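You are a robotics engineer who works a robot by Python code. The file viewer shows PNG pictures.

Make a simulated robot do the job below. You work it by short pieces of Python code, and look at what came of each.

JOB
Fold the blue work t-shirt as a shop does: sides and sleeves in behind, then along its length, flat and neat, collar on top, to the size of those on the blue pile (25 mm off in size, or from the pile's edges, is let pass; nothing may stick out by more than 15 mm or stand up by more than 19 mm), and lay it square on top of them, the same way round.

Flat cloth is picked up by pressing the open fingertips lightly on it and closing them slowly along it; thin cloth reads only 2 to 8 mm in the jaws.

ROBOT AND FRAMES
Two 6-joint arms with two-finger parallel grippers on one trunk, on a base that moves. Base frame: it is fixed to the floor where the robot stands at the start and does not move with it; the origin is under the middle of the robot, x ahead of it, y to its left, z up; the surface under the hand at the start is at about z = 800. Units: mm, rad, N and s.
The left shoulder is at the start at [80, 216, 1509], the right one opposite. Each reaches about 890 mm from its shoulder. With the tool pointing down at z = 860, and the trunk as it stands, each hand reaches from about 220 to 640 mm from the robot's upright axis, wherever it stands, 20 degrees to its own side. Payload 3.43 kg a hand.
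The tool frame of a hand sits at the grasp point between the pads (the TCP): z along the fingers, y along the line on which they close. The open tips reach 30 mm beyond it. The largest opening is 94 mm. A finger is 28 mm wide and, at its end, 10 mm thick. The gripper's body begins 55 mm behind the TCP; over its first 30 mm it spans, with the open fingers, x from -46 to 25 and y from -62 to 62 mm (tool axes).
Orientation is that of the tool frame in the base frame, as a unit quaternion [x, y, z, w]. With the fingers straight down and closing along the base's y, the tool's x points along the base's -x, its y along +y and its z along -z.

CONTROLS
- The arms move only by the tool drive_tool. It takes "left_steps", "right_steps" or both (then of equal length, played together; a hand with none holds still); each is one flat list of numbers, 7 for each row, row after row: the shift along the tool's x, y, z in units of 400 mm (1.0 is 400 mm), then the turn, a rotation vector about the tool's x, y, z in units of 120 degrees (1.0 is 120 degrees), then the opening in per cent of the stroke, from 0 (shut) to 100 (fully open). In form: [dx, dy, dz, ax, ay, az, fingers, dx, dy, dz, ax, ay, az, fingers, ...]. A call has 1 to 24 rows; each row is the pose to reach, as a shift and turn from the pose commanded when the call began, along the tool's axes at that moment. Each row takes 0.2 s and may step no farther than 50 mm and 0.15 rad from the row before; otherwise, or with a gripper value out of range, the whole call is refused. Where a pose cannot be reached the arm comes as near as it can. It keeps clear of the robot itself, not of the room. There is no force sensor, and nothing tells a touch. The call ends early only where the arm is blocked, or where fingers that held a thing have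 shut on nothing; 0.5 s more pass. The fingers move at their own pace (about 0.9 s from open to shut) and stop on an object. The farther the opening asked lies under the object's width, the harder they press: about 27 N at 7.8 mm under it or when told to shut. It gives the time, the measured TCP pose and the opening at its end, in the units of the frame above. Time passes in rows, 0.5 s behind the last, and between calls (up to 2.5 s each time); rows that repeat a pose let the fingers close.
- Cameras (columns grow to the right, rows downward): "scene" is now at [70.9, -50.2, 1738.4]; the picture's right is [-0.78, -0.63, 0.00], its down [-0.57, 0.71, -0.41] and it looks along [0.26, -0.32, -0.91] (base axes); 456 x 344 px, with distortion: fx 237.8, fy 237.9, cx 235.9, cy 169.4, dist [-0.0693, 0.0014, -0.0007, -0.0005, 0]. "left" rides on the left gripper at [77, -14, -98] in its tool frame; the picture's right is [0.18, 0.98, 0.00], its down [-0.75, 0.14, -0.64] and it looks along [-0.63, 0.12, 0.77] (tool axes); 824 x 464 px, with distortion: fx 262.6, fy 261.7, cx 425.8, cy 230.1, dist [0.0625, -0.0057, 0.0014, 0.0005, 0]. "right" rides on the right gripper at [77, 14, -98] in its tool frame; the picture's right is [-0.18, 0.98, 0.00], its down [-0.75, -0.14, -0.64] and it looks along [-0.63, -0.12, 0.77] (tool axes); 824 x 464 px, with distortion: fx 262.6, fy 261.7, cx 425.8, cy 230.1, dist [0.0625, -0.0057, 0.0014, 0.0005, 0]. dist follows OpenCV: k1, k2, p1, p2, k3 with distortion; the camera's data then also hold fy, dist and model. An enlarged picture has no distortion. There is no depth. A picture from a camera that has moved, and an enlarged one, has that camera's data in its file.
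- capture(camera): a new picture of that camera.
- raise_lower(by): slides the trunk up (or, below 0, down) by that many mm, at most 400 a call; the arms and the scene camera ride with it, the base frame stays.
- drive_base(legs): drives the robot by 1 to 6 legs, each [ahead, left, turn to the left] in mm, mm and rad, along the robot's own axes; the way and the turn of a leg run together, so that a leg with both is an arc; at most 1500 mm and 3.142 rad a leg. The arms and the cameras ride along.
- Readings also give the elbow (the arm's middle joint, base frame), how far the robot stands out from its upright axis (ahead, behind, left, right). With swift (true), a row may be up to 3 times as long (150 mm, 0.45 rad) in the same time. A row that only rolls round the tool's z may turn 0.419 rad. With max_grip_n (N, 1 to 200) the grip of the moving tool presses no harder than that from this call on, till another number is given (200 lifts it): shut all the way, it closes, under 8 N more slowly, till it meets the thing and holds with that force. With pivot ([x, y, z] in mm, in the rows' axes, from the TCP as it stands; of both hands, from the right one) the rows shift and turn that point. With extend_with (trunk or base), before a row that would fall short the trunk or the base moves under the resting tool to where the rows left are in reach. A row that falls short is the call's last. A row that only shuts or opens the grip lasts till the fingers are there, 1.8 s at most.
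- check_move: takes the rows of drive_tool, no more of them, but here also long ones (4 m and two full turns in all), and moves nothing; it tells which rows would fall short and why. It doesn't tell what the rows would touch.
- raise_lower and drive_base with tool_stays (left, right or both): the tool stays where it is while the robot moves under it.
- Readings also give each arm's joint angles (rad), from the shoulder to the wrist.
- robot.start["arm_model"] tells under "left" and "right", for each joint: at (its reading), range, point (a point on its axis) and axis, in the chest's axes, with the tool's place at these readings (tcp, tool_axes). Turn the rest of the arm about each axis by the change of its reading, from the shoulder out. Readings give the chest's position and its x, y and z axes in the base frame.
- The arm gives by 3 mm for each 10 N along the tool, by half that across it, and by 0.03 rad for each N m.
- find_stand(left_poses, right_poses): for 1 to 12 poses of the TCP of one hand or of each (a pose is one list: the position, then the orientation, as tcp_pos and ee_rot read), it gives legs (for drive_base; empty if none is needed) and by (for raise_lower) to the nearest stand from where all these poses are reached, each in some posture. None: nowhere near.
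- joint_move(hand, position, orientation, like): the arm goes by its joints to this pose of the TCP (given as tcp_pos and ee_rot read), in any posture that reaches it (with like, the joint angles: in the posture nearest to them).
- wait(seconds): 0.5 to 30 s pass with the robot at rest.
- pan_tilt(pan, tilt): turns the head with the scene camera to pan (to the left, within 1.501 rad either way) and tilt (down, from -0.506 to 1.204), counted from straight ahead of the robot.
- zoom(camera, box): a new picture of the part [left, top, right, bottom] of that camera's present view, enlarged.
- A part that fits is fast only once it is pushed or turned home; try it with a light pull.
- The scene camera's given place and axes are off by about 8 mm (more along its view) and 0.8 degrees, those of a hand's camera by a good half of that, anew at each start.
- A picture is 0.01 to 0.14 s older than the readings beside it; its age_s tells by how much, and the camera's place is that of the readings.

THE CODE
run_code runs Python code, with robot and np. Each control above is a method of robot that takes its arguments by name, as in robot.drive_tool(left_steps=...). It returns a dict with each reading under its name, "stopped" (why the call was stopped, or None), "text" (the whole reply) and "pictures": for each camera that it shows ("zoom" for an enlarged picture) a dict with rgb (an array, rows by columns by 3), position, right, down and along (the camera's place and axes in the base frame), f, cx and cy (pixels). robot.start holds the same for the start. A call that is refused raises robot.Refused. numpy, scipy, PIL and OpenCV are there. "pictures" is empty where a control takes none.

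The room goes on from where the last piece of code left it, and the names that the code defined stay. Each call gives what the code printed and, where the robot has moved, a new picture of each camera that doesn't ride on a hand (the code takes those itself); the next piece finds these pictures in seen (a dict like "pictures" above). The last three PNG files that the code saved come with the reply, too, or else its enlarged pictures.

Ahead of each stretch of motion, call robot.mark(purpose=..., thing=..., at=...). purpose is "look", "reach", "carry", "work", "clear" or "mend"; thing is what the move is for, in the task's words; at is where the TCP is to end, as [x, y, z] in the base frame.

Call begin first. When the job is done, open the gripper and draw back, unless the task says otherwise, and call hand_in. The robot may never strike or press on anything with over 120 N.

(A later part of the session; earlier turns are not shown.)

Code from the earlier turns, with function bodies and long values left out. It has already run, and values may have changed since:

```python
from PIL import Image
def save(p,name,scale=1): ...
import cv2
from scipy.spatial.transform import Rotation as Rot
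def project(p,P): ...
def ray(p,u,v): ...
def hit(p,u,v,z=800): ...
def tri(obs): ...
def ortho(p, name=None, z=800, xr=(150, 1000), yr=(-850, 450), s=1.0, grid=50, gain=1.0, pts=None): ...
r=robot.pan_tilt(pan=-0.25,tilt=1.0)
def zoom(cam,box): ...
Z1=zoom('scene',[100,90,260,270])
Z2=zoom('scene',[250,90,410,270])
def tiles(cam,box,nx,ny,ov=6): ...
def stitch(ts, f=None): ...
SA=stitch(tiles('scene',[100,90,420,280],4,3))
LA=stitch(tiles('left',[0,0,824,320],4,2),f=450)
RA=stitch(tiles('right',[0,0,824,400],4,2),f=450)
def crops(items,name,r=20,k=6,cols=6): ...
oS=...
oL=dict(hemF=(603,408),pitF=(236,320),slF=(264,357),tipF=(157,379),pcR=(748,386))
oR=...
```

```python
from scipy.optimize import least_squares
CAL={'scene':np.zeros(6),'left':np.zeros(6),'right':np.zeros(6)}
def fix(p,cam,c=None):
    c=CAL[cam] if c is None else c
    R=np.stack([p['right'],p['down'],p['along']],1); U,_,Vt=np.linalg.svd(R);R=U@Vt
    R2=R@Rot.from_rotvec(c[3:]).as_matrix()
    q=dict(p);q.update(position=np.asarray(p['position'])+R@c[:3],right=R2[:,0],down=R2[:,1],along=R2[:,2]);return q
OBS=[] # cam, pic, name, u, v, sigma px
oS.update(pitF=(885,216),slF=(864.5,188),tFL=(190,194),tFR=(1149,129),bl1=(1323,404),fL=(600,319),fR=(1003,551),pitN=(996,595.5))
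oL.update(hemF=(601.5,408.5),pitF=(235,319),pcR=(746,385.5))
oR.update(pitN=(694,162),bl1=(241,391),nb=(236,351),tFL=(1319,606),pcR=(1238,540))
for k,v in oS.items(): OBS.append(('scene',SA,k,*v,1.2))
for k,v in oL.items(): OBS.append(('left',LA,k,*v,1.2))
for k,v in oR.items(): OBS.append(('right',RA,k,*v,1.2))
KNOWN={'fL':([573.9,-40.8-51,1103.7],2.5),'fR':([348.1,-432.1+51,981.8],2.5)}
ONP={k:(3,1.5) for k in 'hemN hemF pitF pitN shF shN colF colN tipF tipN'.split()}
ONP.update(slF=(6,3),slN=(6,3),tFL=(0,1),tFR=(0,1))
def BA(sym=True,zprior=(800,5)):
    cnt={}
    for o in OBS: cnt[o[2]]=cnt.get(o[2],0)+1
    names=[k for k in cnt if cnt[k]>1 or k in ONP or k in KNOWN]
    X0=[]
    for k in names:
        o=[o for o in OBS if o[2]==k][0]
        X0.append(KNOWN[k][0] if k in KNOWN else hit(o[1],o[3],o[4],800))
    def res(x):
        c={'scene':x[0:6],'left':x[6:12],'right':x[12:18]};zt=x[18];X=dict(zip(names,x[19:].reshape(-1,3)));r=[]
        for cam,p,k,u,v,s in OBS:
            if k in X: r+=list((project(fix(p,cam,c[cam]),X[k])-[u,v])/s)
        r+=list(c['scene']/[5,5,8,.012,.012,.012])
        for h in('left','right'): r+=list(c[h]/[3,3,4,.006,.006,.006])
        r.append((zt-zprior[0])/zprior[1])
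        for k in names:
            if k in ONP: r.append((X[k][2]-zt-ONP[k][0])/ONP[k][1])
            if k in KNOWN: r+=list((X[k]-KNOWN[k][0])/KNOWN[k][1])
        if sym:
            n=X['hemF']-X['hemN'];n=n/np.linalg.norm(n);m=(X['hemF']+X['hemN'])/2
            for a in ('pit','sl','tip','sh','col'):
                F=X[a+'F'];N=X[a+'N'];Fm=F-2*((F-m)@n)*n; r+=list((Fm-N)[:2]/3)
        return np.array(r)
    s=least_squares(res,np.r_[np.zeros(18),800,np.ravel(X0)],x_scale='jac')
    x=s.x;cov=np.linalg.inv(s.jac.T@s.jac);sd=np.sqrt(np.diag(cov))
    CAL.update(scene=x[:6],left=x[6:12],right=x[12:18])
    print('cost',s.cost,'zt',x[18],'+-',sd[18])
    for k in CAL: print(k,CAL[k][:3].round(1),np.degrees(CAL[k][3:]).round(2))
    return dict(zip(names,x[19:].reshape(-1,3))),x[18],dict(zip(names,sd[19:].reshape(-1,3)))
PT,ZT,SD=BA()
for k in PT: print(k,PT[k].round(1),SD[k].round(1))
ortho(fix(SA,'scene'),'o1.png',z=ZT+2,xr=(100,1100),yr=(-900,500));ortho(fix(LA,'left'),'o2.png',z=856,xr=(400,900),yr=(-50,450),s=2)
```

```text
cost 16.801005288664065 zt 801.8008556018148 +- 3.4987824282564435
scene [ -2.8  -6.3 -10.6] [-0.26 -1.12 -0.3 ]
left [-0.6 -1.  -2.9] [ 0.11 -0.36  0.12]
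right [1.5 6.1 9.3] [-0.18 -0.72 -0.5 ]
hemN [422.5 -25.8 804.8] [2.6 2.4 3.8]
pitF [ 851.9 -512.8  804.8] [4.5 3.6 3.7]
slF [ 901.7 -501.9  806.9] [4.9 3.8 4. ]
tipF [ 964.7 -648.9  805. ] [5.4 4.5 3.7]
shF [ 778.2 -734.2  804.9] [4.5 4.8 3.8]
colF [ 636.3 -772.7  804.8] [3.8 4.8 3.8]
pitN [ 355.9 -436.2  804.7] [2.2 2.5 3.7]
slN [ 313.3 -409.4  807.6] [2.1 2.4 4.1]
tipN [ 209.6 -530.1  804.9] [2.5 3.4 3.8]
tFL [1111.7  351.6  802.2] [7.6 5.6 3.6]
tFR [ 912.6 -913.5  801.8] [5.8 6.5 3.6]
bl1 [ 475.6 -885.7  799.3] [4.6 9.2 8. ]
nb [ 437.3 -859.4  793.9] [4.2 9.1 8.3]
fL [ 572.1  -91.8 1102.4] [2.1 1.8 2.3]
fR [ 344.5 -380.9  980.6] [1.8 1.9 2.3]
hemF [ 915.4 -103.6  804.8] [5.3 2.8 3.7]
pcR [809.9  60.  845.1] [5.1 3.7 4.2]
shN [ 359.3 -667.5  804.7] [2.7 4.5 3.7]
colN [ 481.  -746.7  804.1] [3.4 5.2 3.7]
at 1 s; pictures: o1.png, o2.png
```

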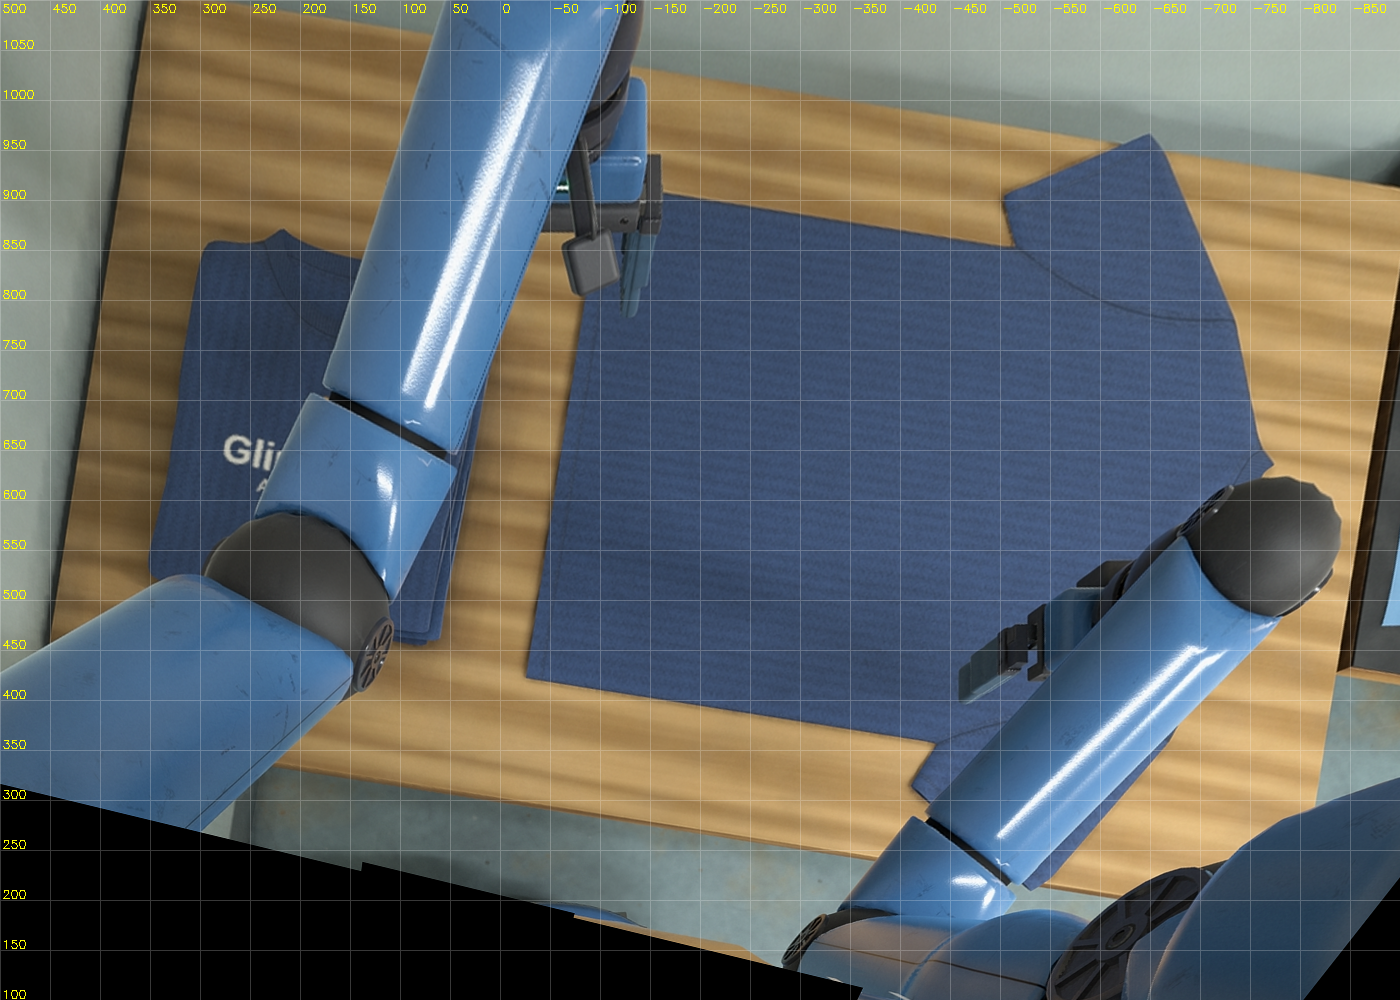

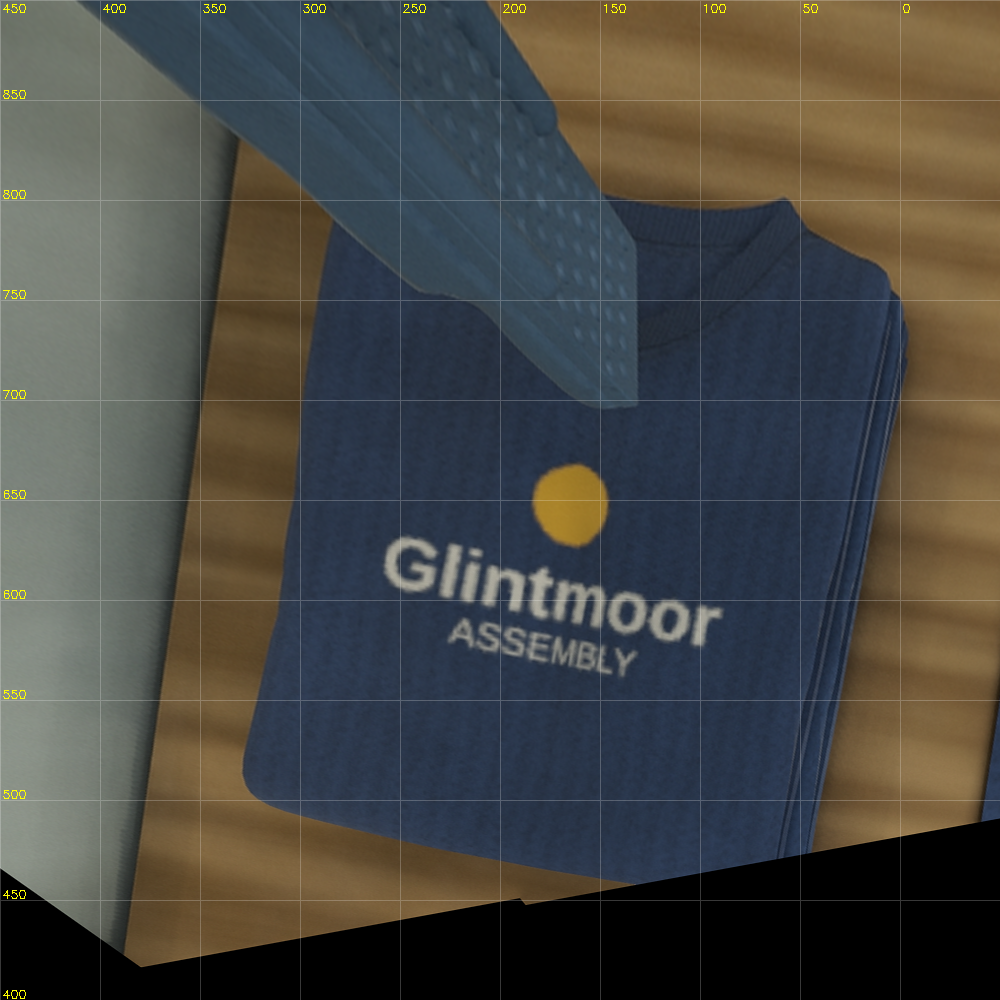

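```python
TH=np.arctan2(*(PT['hemF']-PT['hemN'])[[1,0]]);print('theta',TH)
RT=Rot.from_euler('z',TH).as_matrix()
toB=lambda q:np.asarray(q,float)@RT.T
toT=lambda q:np.asarray(q,float)@RT
def picT(p,cam):
    q=fix(p,cam)
    for k in('position','right','down','along'): q[k]=toT(q[k])
    return q
for k in PT: print(k,toT(PT[k]).round(0))
AM=robot.start['arm_model']
def fk(h,q):
    m=AM[h];R=np.eye(3);t=np.zeros(3);pts=[]
    for i in range(7):
        p=np.array(m['point'][i]);ax=np.array(m['axis'][i]);pts.append(R@p+t)
        if np.linalg.norm(ax)<.5: continue
        Ri=Rot.from_rotvec(ax/np.linalg.norm(ax)*(q[i]-m['at'][i])).as_matrix()
        t=R@(p-Ri@p)+t;R=R@Ri
    return R@np.array(m['tcp'])+t,R@np.array(m['tool_axes']).T,pts
IDX=[0,1,3,4,5,6]
def ik(h,pos,R,stand,q0=None):
    # pos,R in table frame; stand=(a,b,heading,chest z)
    Rs=Rot.from_euler('z',stand[2]).as_matrix();o=np.array([stand[0],stand[1],stand[3]])
    p=Rs.T@(np.asarray(pos)-o);Rr=Rs.T@R;rg=np.array(AM[h]['range'])[IDX]
    def full(x): q=np.zeros(7);q[IDX]=x;return q
    def f(x):
        a,b,_=fk(h,full(x));return np.r_[a-p,200*Rot.from_matrix(b.T@Rr).as_rotvec()]
    best=None
    for s0 in ([q0] if q0 is not None else [[0,.5,0,1.2,0,-1.7,r] for r in(0,1.5,-1.5)]):
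        s=least_squares(f,np.clip(np.array(s0)[IDX],rg[:,0]+1e-3,rg[:,1]-1e-3),bounds=(rg[:,0],rg[:,1]))
        if best is None or s.cost<best.cost-1e-3: best=s
    q=full(best.x);pts=[Rs@x+o for x in fk(h,q)[2]]
    return q,np.sqrt(2*best.cost),pts
def ori(yaw=0,ta=0,tb=0):
    # fingers down; yaw 0: camera toward the robot, closing along b. ta: tips lean to +a, tb: tips lean to +b (degrees)
    R0=np.diag([-1.,1,-1])
    return (Rot.from_euler('x',tb,degrees=True)*Rot.from_euler('y',-ta,degrees=True)*Rot.from_euler('z',yaw,degrees=True)).as_matrix()@R0
print(ori(-90).round(2),ori(0,30).round(2),ori(0,0,30).round(2))
for st in [(0,-225,0,1508),(0,-225,0,1400)]:
  for h,pos,R in [('left',(456,18,830),ori(-90)),('right',(345,-470,830),ori(90)),('left',(256,18,870),ori(-90,30)),('right',(145,-470,870),ori(90,30)),('right',(145,-470,870),ori(90,0)),('left',(400,18,850),ori(-90,-45)),('right',(500,-470,850),ori(90,-45)),('right',(500,-470,850),ori(90,-30))]:
    q,e,pts=ik(h,pos,R,st);print(h,pos,q.round(2),round(e,1),pts[3].round(0))
ortho(picT(SA,'scene'),'o1.png',z=ZT+3,xr=(200,1100),yr=(-800,560))
```

```text
theta -0.15636931893030026
hemN [421.  40. 805.]
pitF [ 921. -374.  805.]
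slF [ 969. -355.  807.]
tipF [1054. -491.  805.]
shF [ 883. -604.  805.]
colF [ 749. -664.  805.]
pitN [ 420. -375.  805.]
slN [ 373. -356.  808.]
tipN [ 290. -491.  805.]
tFL [1043.  520.  802.]
tFR [1044. -760.  802.]
bl1 [ 608. -801.  799.]
nb [ 566. -781.  794.]
fL [ 579.   -2. 1102.]
fR [ 400. -323.  981.]
hemF [920.  40. 805.]
pcR [791. 185. 845.]
shN [ 459. -603.  805.]
colN [ 591. -663.  804.]
[[-0.  1.  0.]
 [ 1.  0.  0.]
 [ 0.  0. -1.]] [[-0.87  0.    0.5 ]
 [ 0.    1.    0.  ]
 [-0.5   0.   -0.87]] [[-1.    0.    0.  ]
 [ 0.    0.87  0.5 ]
 [ 0.    0.5  -0.87]]
left (456, 18, 830) [ 0.07  0.12  0.    1.19 -0.   -1.31 -1.64] 0.0 [ 159.   -3. 1153.]
right (345, -470, 830) [ 0.11 -0.19  0.    1.53  0.   -1.33 -1.68] 0.0 [  47. -437. 1145.]
left (256, 18, 870) [ 0.35 -0.68  0.    1.86  0.27 -0.7  -2.09] 0.0 [-108.  -79. 1204.]
right (145, -470, 870) [-0.67 -0.96  0.    1.88 -0.61 -0.57 -0.44] 0.0 [-137. -612. 1271.]
right (145, -470, 870) [ 0.42 -0.74  0.    1.97 -0.   -1.23 -2.  ] 0.0 [-117. -352. 1215.]
left (400, 18, 850) [ 0.06  0.64  0.    0.22 -0.04 -1.61 -1.62] 6.4 [ 324.    5. 1238.]
right (500, -470, 850) [ 0.05  0.73  0.    0.22 -0.04 -1.53 -1.61] 56.0 [ 348. -455. 1263.]
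right (500, -470, 850) [ 0.06  0.72  0.    0.22 -0.03 -1.4  -1.62] 19.0 [ 346. -456. 1261.]
left (456, 18, 830) [ 0.07  0.06  0.    1.61 -0.   -1.67 -1.64] 0.0 [ 137.   -5. 1040.]
right (345, -470, 830) [ 0.11 -0.25  0.    1.92  0.   -1.67 -1.68] 0.0 [  27. -435. 1040.]
left (256, 18, 870) [ 0.35 -0.8   0.    2.25  0.21 -0.97 -2.  ] 0.0 [-139.  -90. 1120.]
right (145, -470, 870) [-0.66 -1.15  0.    2.27 -0.47 -0.75 -0.62] 0.9 [-169. -635. 1219.]
right (145, -470, 870) [ 0.42 -0.83  0.    2.35 -0.   -1.52 -2.  ] 0.0 [-142. -340. 1129.]
left (400, 18, 850) [ 0.06  0.6   0.    0.52 -0.05 -2.01 -1.63] 43.4 [ 315.    5. 1122.]
right (500, -470, 850) [ 0.05  0.85  0.    0.22 -0.04 -1.82 -1.62] 8.5 [ 376. -456. 1189.]
right (500, -470, 850) [ 0.06  0.52  0.    0.92 -0.03 -1.97 -1.63] 0.0 [ 293. -453. 1105.]
at 1 s; pictures: o1.png
```

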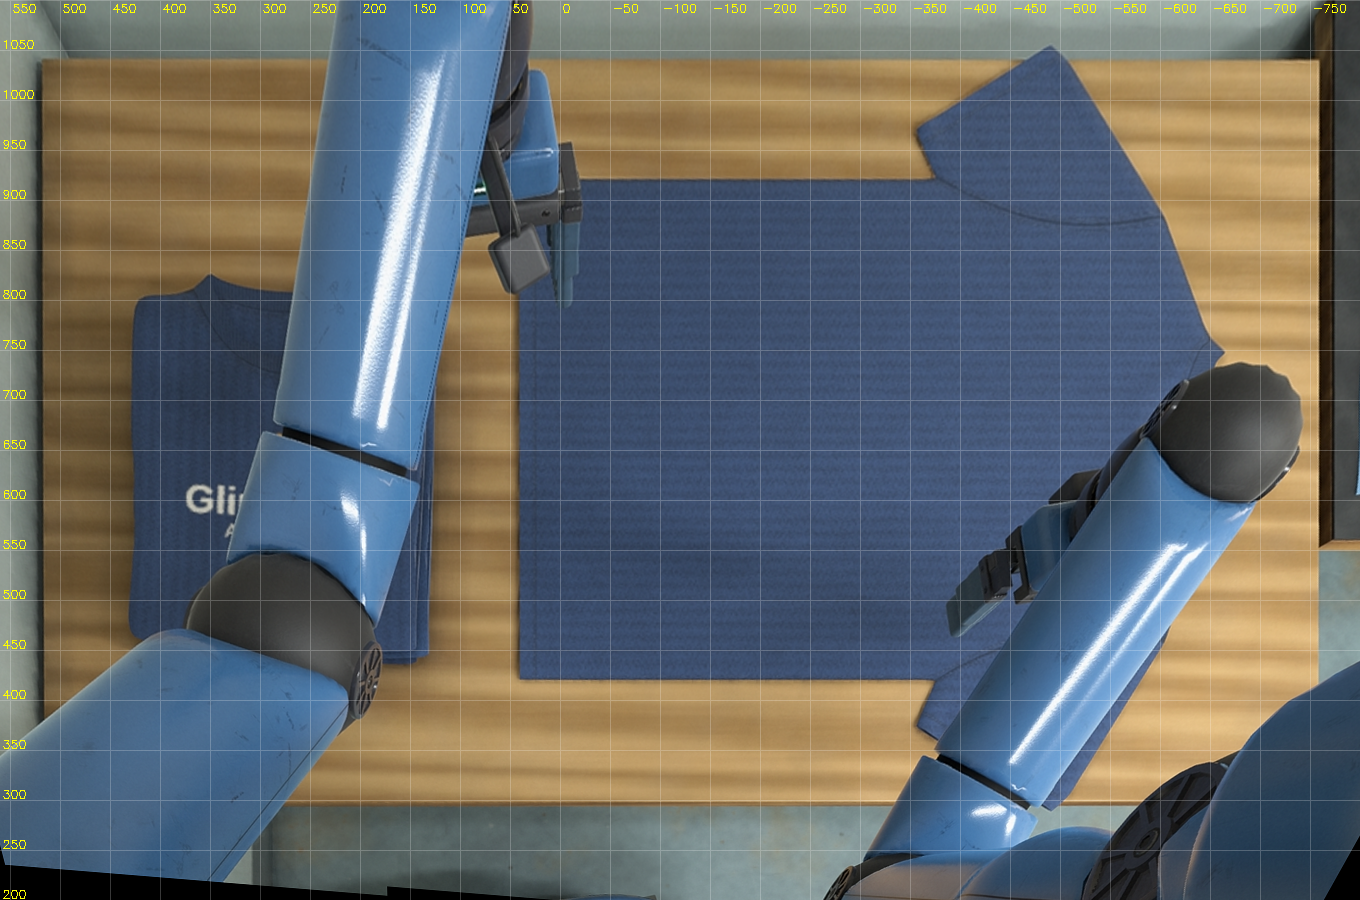

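```python
from scipy.spatial.transform import Slerp
from scipy.interpolate import PchipInterpolator
H=('left','right');CMD={};MEA={};OPN={'left':94.,'right':94.};LAST={}
def upd(r,rebase=H):
    LAST.clear();LAST.update(r)
    for h in H:
        MEA[h]=(toT(r[h+'_tcp_pos']),RT.T@Rot.from_quat(r[h+'_ee_rot']).as_matrix(),r[h+'_opening'])
        if h in rebase: CMD[h]=(MEA[h][0].copy(),MEA[h][1].copy())
def stand():
    c=toT(LAST['chest position']);ax=toT(np.array(LAST['chest axes'])[0]);return np.array([c[0],c[1],np.arctan2(ax[1],ax[0]),c[2]])
def show():
    for h in H:
        e=Rot.from_matrix(MEA[h][1]@CMD[h][1].T).as_rotvec()
        print(h,'meas',MEA[h][0].round(1),'cmd',CMD[h][0].round(1),'rot err',e.round(3),'zax',MEA[h][1][:,2].round(2),'open',MEA[h][2],'q',LAST[h+'_joint angles'])
    print('stand',stand().round(3),'t',LAST['time_s'],'stopped',LAST['stopped'])
def rows(h,path):
    p0,R0=CMD[h];out=[]
    for p,R,o in path:
        out+=list(R0.T@(np.asarray(p)-p0)/400)+list(Rot.from_matrix(R0.T@R).as_rotvec()/(2*np.pi/3))+[float(np.clip(o/94*100,0,100))]
    return [float(x) for x in out]
def path(h,keys,n,ease=0.6,start=None):
    # keys: (pos,R,opening[,time 0..1]); smooth curve from the commanded pose
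    st=start or (CMD[h][0],CMD[h][1],OPN[h])
    P=np.array([st[0]]+[k[0] for k in keys],float);Rs=Rot.from_matrix([st[1]]+[k[1] for k in keys]);O=np.array([st[2]]+[k[2] for k in keys],float)
    if len(keys[0])>3: T=np.array([0]+[k[3] for k in keys],float)
    else:
        d=np.maximum(np.linalg.norm(np.diff(P,axis=0),axis=1),(Rs[:-1].inv()*Rs[1:]).magnitude()*333)+1e-3;T=np.r_[0,np.cumsum(d)]
    T=T/T[-1];t=np.arange(1,n+1)/n;t=np.clip(t-ease*np.sin(2*np.pi*t)/(2*np.pi),0,1)
    return list(zip(PchipInterpolator(T,P)(t),Slerp(T,Rs)(t).as_matrix(),np.interp(t,T,O)))
def steps(h,pa):
    P=np.array([CMD[h][0]]+[x[0] for x in pa]);Rs=Rot.from_matrix([CMD[h][1]]+[x[1] for x in pa])
    return np.linalg.norm(np.diff(P,axis=0),axis=1).max().round(1),(Rs[:-1].inv()*Rs[1:]).magnitude().max().round(3)
def check(L=None,R=None):
    kw={h+'_steps':rows(h,pa) for h,pa in(('left',L),('right',R)) if pa}
    print([(h,steps(h,pa)) for h,pa in(('left',L),('right',R)) if pa]);print(robot.check_move(**kw)['text'][:900])
def go(L=None,R=None,free=H,quiet=False,**k):
    kw={h+'_steps':rows(h,pa) for h,pa in(('left',L),('right',R)) if pa}
    r=robot.drive_tool(**kw,**k)
    for h,pa in(('left',L),('right',R)):
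        if pa: CMD[h]=(np.array(pa[-1][0],float),np.array(pa[-1][1]));OPN[h]=pa[-1][2]
    upd(r,rebase=())
    if not quiet or r['stopped']: show()
    if r['stopped']: print(r['text']);upd(r)
    else: upd(r,rebase=free)
    return r
def drive_to(a,b,hd,**k):
    s=stand();d=np.array([a-s[0],b-s[1]]);c,sn=np.cos(s[2]),np.sin(s[2])
    # straight leg if there is no turn; with a turn the leg is an arc
    dh=hd-s[2];c2,s2=np.cos(s[2]+dh/2),np.sin(s[2]+dh/2);g=1 if abs(dh)<1e-4 else (dh/2)/np.sin(dh/2)
    r=robot.drive_base(legs=[[float(g*(c2*d[0]+s2*d[1])),float(g*(-s2*d[0]+c2*d[1])),float(dh)]],**k);upd(r);show();return r
def mark(pu,th,at): robot.mark(purpose=pu,thing=th,at=[float(round(x,1)) for x in toB(at)])
upd(r);show()
mark('reach','blue work t-shirt: near hem corner and near sleeve',(456,18,830))
r=drive_to(-15,-225,0);print(r['text'])
```

```text
left meas [ 573.3   49.1 1133.7] cmd [ 573.3   49.1 1133.7] rot err [0. 0. 0.] zax [ 0.  0. -1.] open 94.1 q [-0.478, 0.658, 0.0, 1.33, 0.0, -1.988, 0.48]
right meas [ 411.1 -372.6 1011.8] cmd [ 411.1 -372.6 1011.8] rot err [0. 0. 0.] zax [-0. -0. -1.] open 94.1 q [0.679, -0.012, 0.0, 1.923, 0.0, -1.913, -0.681]
stand [ 4.1100e-01 -3.6000e-02  1.5600e-01  1.5084e+03] t 1.4 stopped None
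left meas [ 558.7 -259.4 1133.7] cmd [ 558.7 -259.4 1133.7] rot err [0. 0. 0.] zax [-0.  0. -1.] open 94.1 q [-0.48, 0.658, 0.0, 1.33, 0.0, -1.988, 0.48]
right meas [ 335.4 -651.7 1011. ] cmd [ 335.4 -651.7 1011. ] rot err [0. 0. 0.] zax [-0.  0. -1.] open 94.1 q [0.679, -0.012, 0.0, 1.923, 0.0, -1.913, -0.681]
stand [-1.5144e+01 -2.2308e+02  7.0000e-03  1.5084e+03] t 4.0 stopped None
time_s: 4.0
left_tcp_pos: [511.5, -343.2, 1133.7]
left_ee_rot: [0.074, 0.997, 0.001, 0.0]
left_opening: 94.1
left_joint angles: [-0.48, 0.658, 0.0, 1.33, 0.0, -1.988, 0.48]
left_elbow: [265.0, -161.0, 1244.0]
right_tcp_pos: [229.8, -696.0, 1011.0]
right_ee_rot: [0.074, 0.997, 0.001, 0.0]
right_opening: 94.1
right_joint angles: [0.679, -0.012, 0.0, 1.923, 0.0, -1.913, -0.681]
right_elbow: [20.0, -465.0, 1146.0]
trunk travel left (down, up): [-840.0, 0.0]
robot x, y, heading: [-49.4, -217.6, -0.153]
stands out: [630.0, 370.0, 350.0, 500.0]
chest position: [-49.7, -218.0, 1508.4]
chest axes: [[0.9888, -0.1493, 0.0], [0.1493, 0.9888, 0.002], [-0.0003, -0.002, 1.0]]
head pan, tilt: [-0.251, 1.002]
at 4 s; pictures: scene
```

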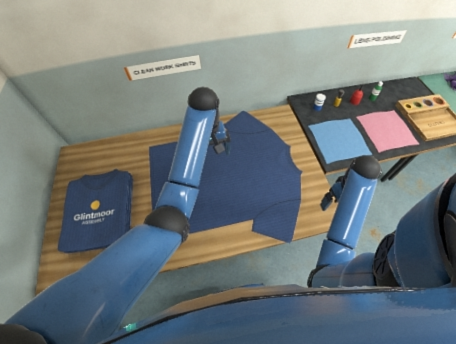

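```python
np.set_printoptions(suppress=True,linewidth=170)
SB=stitch(tiles('scene',[30,95,340,300],4,3))
LB=stitch(tiles('left',[0,0,824,320],4,2),f=450)
RB=stitch(tiles('right',[0,0,824,400],4,2),f=450)
for n,p in (('sa',SB),('la',LB),('ra',RB)): print(p['rgb'].shape,p['f'],p['cx'],p['cy']); save(p,n+'.png')
for n,p,c in (('S',SB,'scene'),('L',LB,'left'),('R',RB,'right')):
    q=fix(p,c);print(n,{k:tuple(project(q,PT[k]).round(0).tolist()) for k in PT})
```

```text
(886, 1362, 3) 890.8 897.9000000000001 322.58698865410634
(544, 1386, 3) 450 693.1630971993411 381.0358565737052
(675, 1386, 3) 450 693.1578947368421 381.07707509881425
S {'hemN': (587.0, 597.0), 'pitF': (868.0, 181.0), 'slF': (848.0, 158.0), 'tipF': (925.0, 102.0), 'shF': (1032.0, 171.0), 'colF': (1105.0, 236.0), 'pitN': (963.0, 512.0), 'slN': (957.0, 555.0), 'tipN': (1101.0, 602.0), 'tFL': (215.0, 235.0), 'tFR': (1097.0, 77.0), 'bl1': (1243.0, 303.0), 'nb': (1242.0, 335.0), 'fL': (522.0, 318.0), 'fR': (923.0, 477.0), 'hemF': (571.0, 237.0), 'pcR': (444.0, 321.0), 'shN': (1142.0, 437.0), 'colN': (1148.0, 333.0)}
L {'hemN': (1134.0, 7.0), 'pitF': (559.0, 414.0), 'slF': (572.0, 441.0), 'tipF': (479.0, 467.0), 'shF': (365.0, 366.0), 'colF': (265.0, 254.0), 'pitN': (555.0, -159.0), 'slN': (589.0, -276.0), 'tipN': (262.0, -724.0), 'tFL': (1085.0, 532.0), 'tFR': (278.0, 438.0), 'bl1': (3.0, 52.0), 'nb': (-2.0, -12.0), 'fL': (1273.0, 451.0), 'fR': (595.0, -369.0), 'hemF': (854.0, 452.0), 'pcR': (1018.0, 423.0), 'shN': (177.0, -168.0), 'colN': (184.0, 67.0)}
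R {'hemN': (1988.0, 74.0), 'pitF': (973.0, 576.0), 'slF': (981.0, 593.0), 'tipF': (876.0, 622.0), 'shF': (801.0, 575.0), 'colF': (747.0, 525.0), 'pitN': (1138.0, 206.0), 'slN': (1216.0, 121.0), 'tipN': (999.0, -13.0), 'tFL': (1689.0, 568.0), 'tFR': (706.0, 628.0), 'bl1': (601.0, 457.0), 'nb': (609.0, 423.0), 'fL': (3244.0, 944.0), 'fR': (1778.0, 308.0), 'hemF': (1328.0, 551.0), 'pcR': (1647.0, 508.0), 'shN': (787.0, 309.0), 'colN': (731.0, 435.0)}
at 4 s; pictures: sa.png, la.png, ra.png
```

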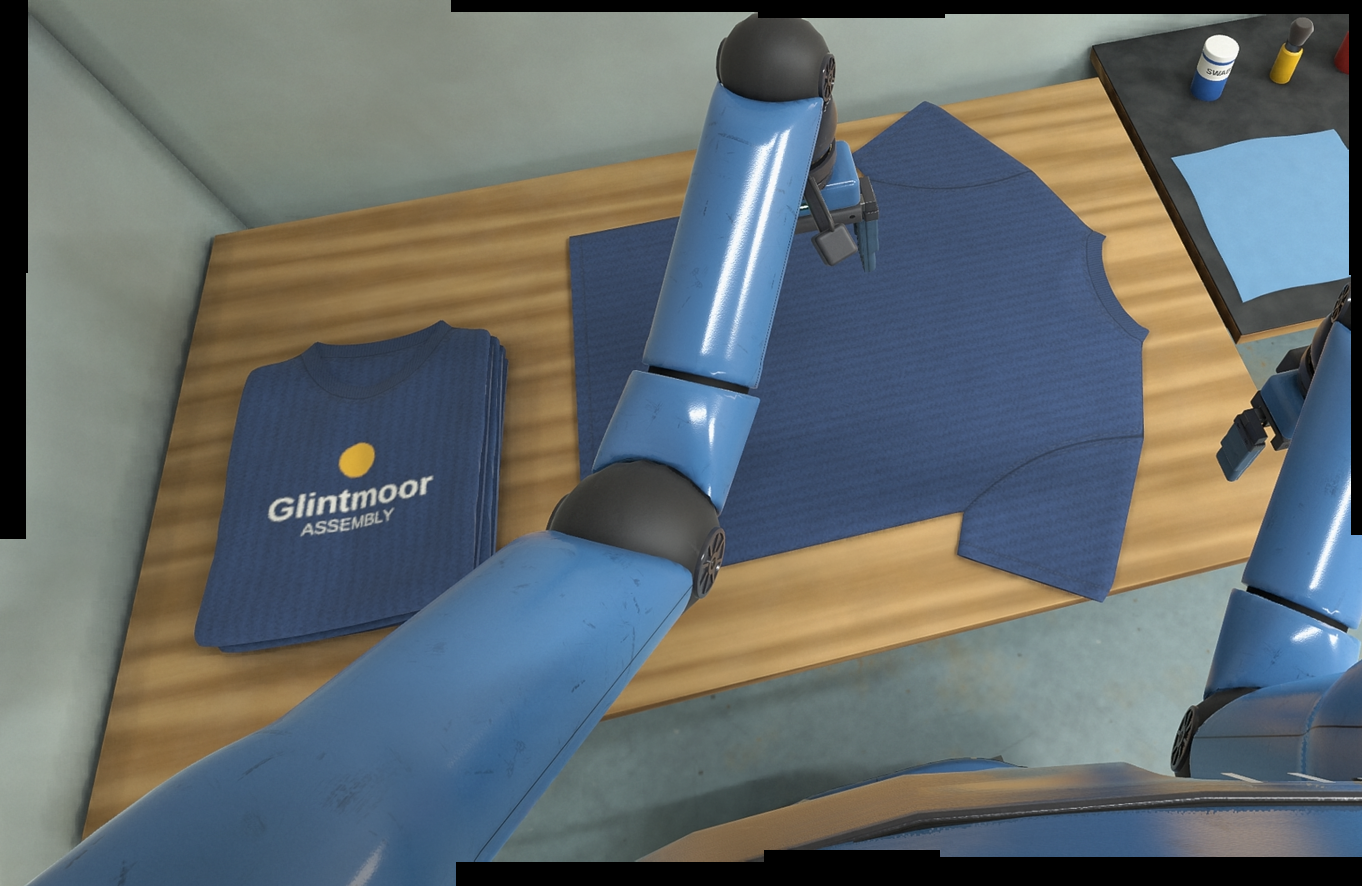

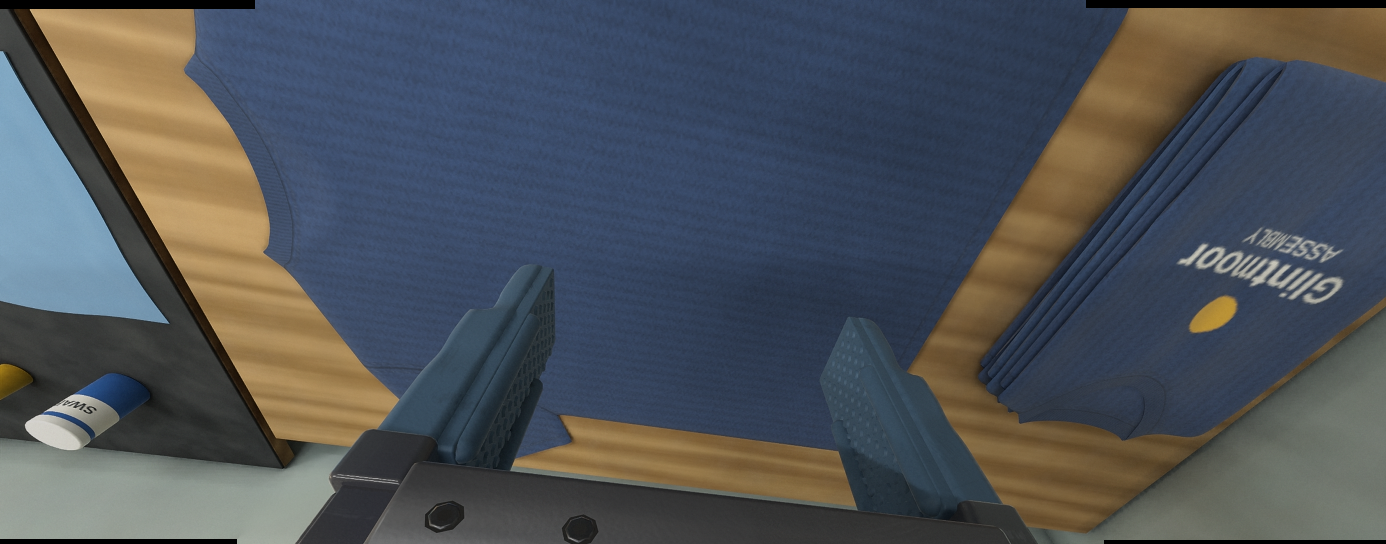

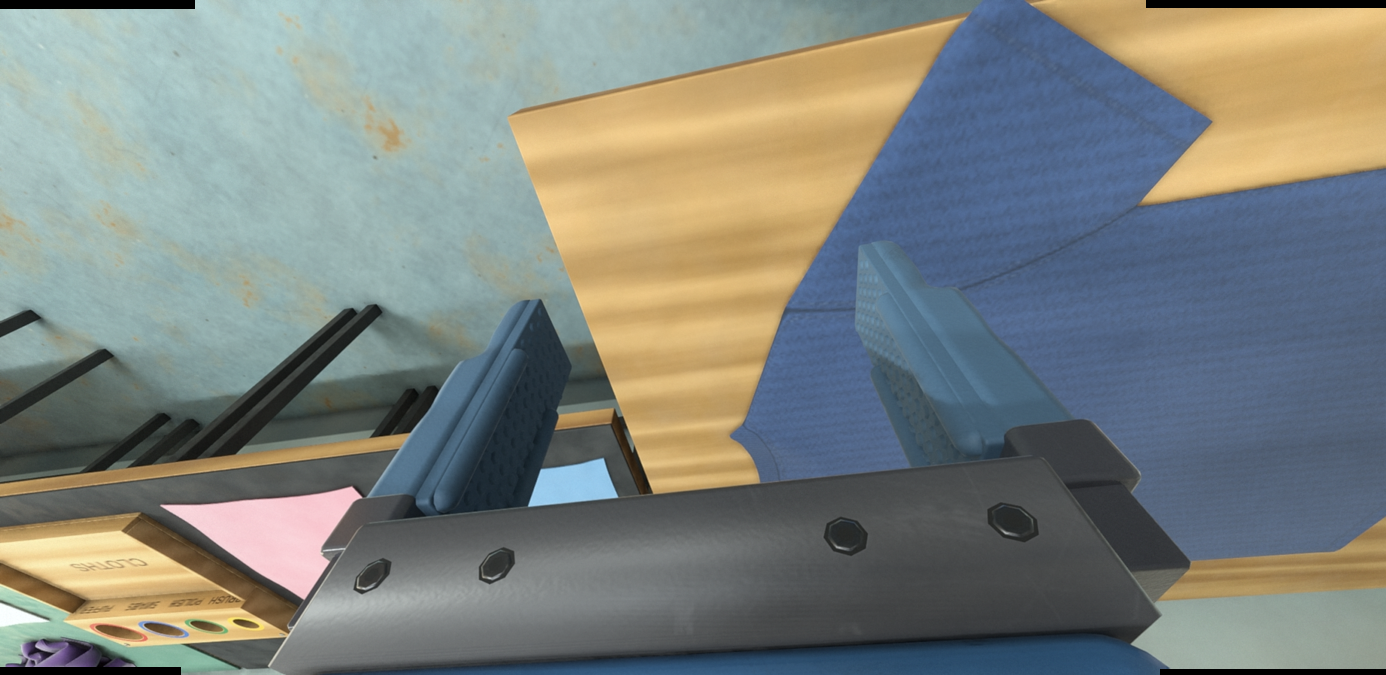

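```python
def refine(p,uv,w=4):
    g=cv2.cvtColor(p['rgb'],cv2.COLOR_RGB2LAB)[...,2].astype(np.float32);g=cv2.GaussianBlur(g,(0,0),0.8)
    c=cv2.cornerSubPix(g,np.array([[uv]],np.float32),(w,w),(-1,-1),(3,30,0.01))[0,0];return c
oSB=dict(tipF=(925,101),shF=(1032,171),colF=(1105,235),colN=(1149,331),shN=(1143,435),tipN=(1103,602),slN=(958,554),pitN=(962,512),hemF=(569,237),tFL=(214,236),tFR=(1097,77),bl1=(1243,302),bl2=(1172,157),nb=(1241,335),pcR=(442,320),pcL=(317,342),dot=(357,460))
oLB=dict(colN=(184,70),colF=(263,252),pitF=(560,414),slF=(573,441),tFL=(1090,532),pcR=(1021,423),pcL=(1124,440),bl1=(4,52),bl2=(169,323),dot=(1213,314))
oRB=dict(pitN=(1138,206),slN=(1213,122),shN=(786,310),colN=(729,436),hemF=(1336,550),bl1=(604,458),tNR=(508,118))
crops([('S'+k,SB,v) for k,v in oSB.items()],'c1.png')
crops([('L'+k,LB,v) for k,v in oLB.items()]+[('R'+k,RB,v) for k,v in oRB.items()],'c2.png')
for k,v in oSB.items(): OBS.append(('scene',SB,k,*v,1.2))
for k,v in oLB.items(): OBS.append(('left',LB,k,*v,1.2))
for k,v in oRB.items(): OBS.append(('right',RB,k,*v,1.2))
OBS.append(('left',LA,'dot',904,275.5,1.2));ONP['tNR']=(0,1)
PT,ZT,SD=BA()
for k in PT: print(k,toT(PT[k]).round(1),SD[k].round(1))
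ortho(picT(SB,'scene'),'o1.png',z=PT['dot'][2],xr=(380,850),yr=(80,480),s=2)
```

```text
cost 28.91171561074771 zt 801.9492165305593 +- 2.347617698977802
scene [-4.1 -8.3 -8.2] [-0.47 -0.98 -0.33]
left [ 1.2  1.2 -1.1] [ 0.53 -0.63  0.21]
right [0.7 5.9 8.6] [-0.1  -0.78 -0.55]
hemN [420.2  38.7 804.9] [2.3 1.7 2.8]
pitF [ 917.4 -373.8  805.3] [2.9 2.4 2.6]
slF [ 964.5 -355.3  807.4] [3.1 2.5 2.9]
tipF [1049.6 -491.   805.2] [3.3 2.7 2.6]
shF [ 879.4 -604.2  805. ] [3.1 2.6 2.7]
colF [ 745.3 -664.7  805.3] [2.6 2.5 2.7]
pitN [ 418.4 -376.3  804.5] [1.9 1.6 2.4]
slN [ 372.4 -357.   806.6] [1.9 1.6 2.5]
tipN [ 288.4 -492.6  804.7] [1.9 1.9 2.7]
tFL [1037.5  515.3  802.1] [3.8 3.1 2.5]
tFR [1039.2 -759.6  801.9] [3.7 3.4 2.5]
pcL [794.2 333.2 841.6] [3.2 2.5 3.2]
bl1 [ 604.7 -798.3  802.4] [2.3 2.5 2.7]
bl2 [ 857.2 -806.3  803. ] [3.6 4.7 4.4]
nb [ 562.7 -778.7  796.9] [2.5 3.7 3.9]
fL [ 578.5   -2.2 1101.8] [1.9 1.6 2.2]
fR [ 399.  -322.9  980.5] [1.7 1.7 2.3]
hemF [913.4  40.1 806.8] [2.9 2.1 2.5]
pcR [789.6 184.5 844.1] [3.  2.4 2.8]
shN [ 458.2 -605.1  804.7] [2.  1.9 2.5]
colN [ 591.9 -665.5  803.4] [2.2 2.1 2.5]
dot [615.9 267.  849.8] [2.6 2.5 3.2]
tNR [ 299.6 -761.2  801.9] [1.9 1.9 2.6]
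at 4 s; pictures: c1.png, c2.png, o1.png
```

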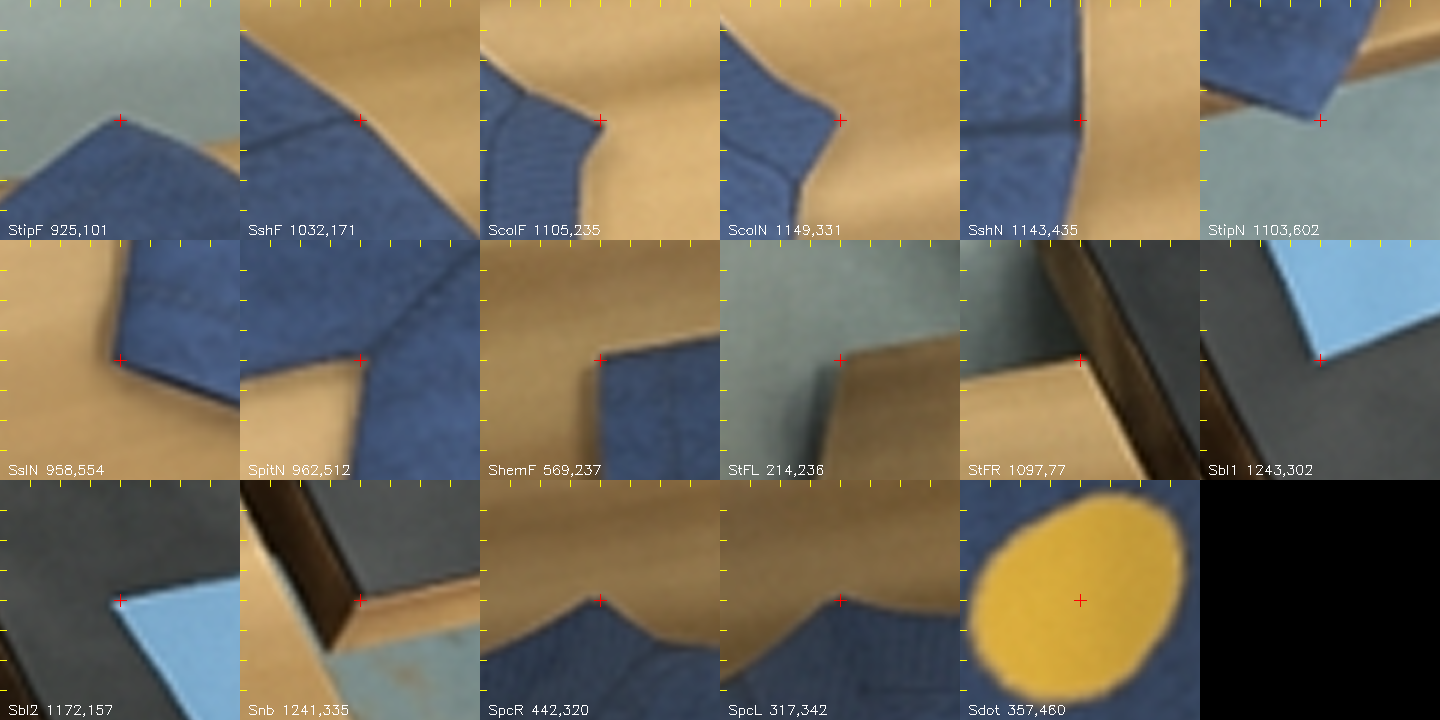

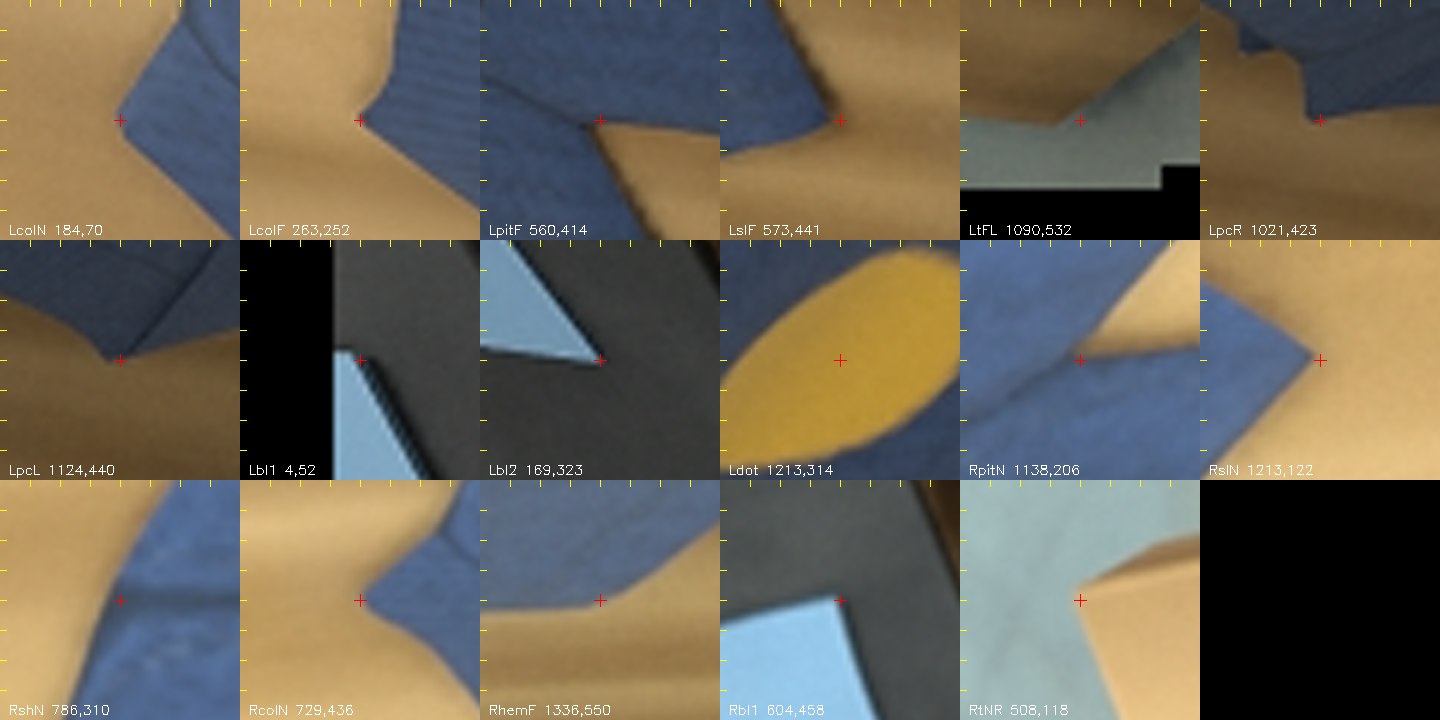

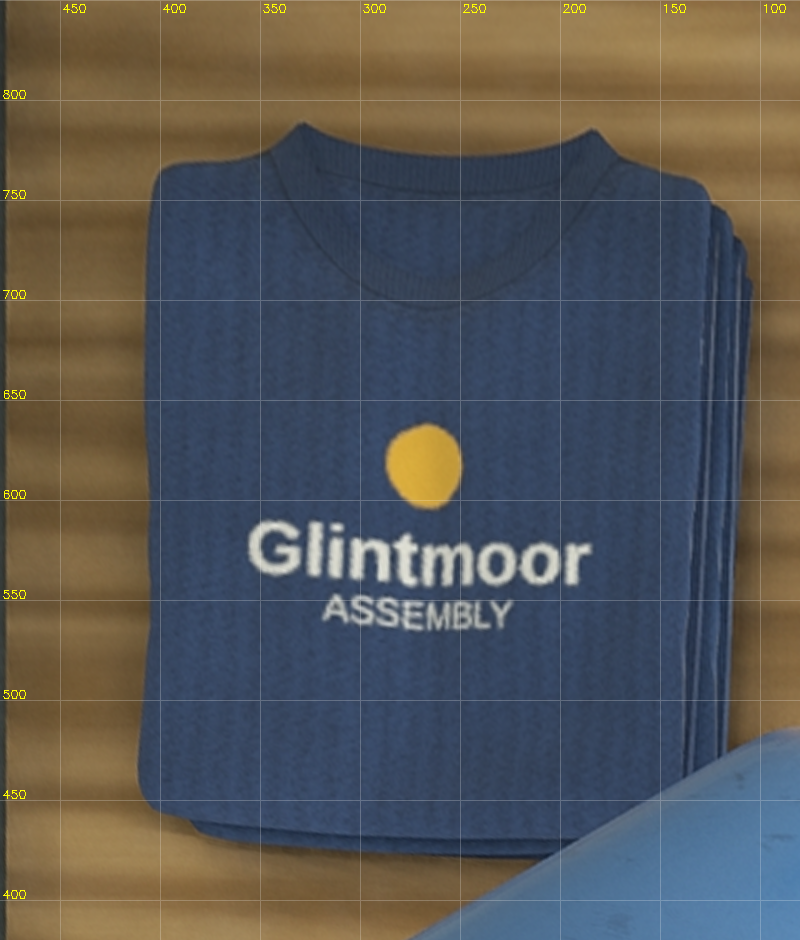

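```python
mark('reach','blue work t-shirt: near hem corner and near sleeve',(453,16,830))
r=robot.raise_lower(by=-90);upd(r);show()
W=52
L=path('left',[((470,-20,975),ori(-70),65,.68),((453,16,890),ori(-90),W,1)],18,ease=.4)
R=path('right',[((336,-520,915),ori(70),65,.68),((337,-485,890),ori(90),W,1)],18,ease=.4)
check(L,R)
go(L,R)
LC=stitch(tiles('left',[0,0,824,400],4,2),f=450)
RC=stitch(tiles('right',[0,0,824,400],4,2),f=450)
save(LC,'la.png');save(RC,'ra.png')
for n,p,c in (('L',LC,'left'),('R',RC,'right')):
    q=fix(p,c);print(n,{k:tuple(project(q,PT[k]).round(0).tolist()) for k in PT})
```

```text
left meas [ 559.1 -256.7 1044.1] cmd [ 559.1 -256.7 1044.1] rot err [0. 0. 0.] zax [ 0.  0. -1.] open 94.1 q [-0.478, 0.658, 0.0, 1.328, 0.0, -1.988, 0.48]
right meas [ 336.  -649.4  922.7] cmd [ 336.  -649.4  922.7] rot err [0. 0. 0.] zax [ 0.  0. -1.] open 94.1 q [0.679, -0.01, 0.0, 1.925, 0.0, -1.915, -0.681]
stand [ -15.034 -219.925    0.007 1418.4  ] t 5.7 stopped None
[('left', (np.float64(28.4), np.float64(0.14))), ('right', (np.float64(13.7), np.float64(0.138)))]
left hand would fall short: row 2, 3, 4, 5, 6, 7, 8, 9, 10, 11, 12 (row 2: joint 5 at its end (1 is at the shoulder); short by 20.0 mm and 0.07 rad; another posture of the arm reaches the last pose; with extend_with the robot looks for a place from which the rows are in reach)
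left meas [ 553.7 -241.1 1042.7] cmd [453.  16. 890.] rot err [ 0.002 -0.001  1.515] zax [-0.  0. -1.] open 90.9 q [-0.457, 0.623, 0.0, 1.391, 0.0, -2.012, 0.394]
right meas [ 336.1 -633.6  921.8] cmd [ 337. -485.  890.] rot err [-0.002  0.001 -1.44 ] zax [-0. -0. -1.] open 90.9 q [0.641, -0.038, 0.0, 1.953, 0.0, -1.916, -0.764]
stand [ -14.681 -220.881    0.007 1418.5  ] t 6.6 stopped None
L {'hemN': (1235.0, -40.0), 'pitF': (546.0, 476.0), 'slF': (564.0, 503.0), 'tipF': (466.0, 532.0), 'shF': (328.0, 437.0), 'colF': (196.0, 328.0), 'pitN': (450.0, -187.0), 'slN': (472.0, -354.0), 'tipN': (-89.0, -1002.0), 'tFL': (1159.0, 573.0), 'tFR': (251.0, 510.0), 'pcL': (1208.0, 483.0), 'bl1': (-133.0, 129.0), 'bl2': (113.0, 404.0), 'nb': (-155.0, 57.0), 'fL': (1625.0, 682.0), 'fR': (302.0, -697.0), 'hemF': (886.0, 502.0), 'pcR': (1081.0, 471.0), 'shN': (-8.0, -147.0), 'colN': (66.0, 135.0), 'dot': (1332.0, 343.0), 'tNR': (-1219.0, -1201.0)}
R {'hemN': (2030.0, 299.0), 'pitF': (927.0, 661.0), 'slF': (932.0, 676.0), 'tipF': (820.0, 695.0), 'shF': (744.0, 650.0), 'colF': (688.0, 602.0), 'pitN': (1175.0, 327.0), 'slN': (1281.0, 247.0), 'tipN': (1068.0, 48.0), 'tFL': (1579.0, 689.0), 'tFR': (636.0, 690.0), 'pcL': (1741.0, 654.0), 'bl1': (523.0, 526.0), 'bl2': (578.0, 642.0), 'nb': (534.0, 491.0), 'fL': (3457.0, 1551.0), 'fR': (2143.0, 690.0), 'hemF': (1279.0, 660.0), 'pcR': (1580.0, 656.0), 'shN': (754.0, 395.0), 'colN': (675.0, 516.0), 'dot': (2029.0, 570.0), 'tNR': (395.0, 123.0)}
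at 7 s; pictures: scene, la.png, ra.png
```

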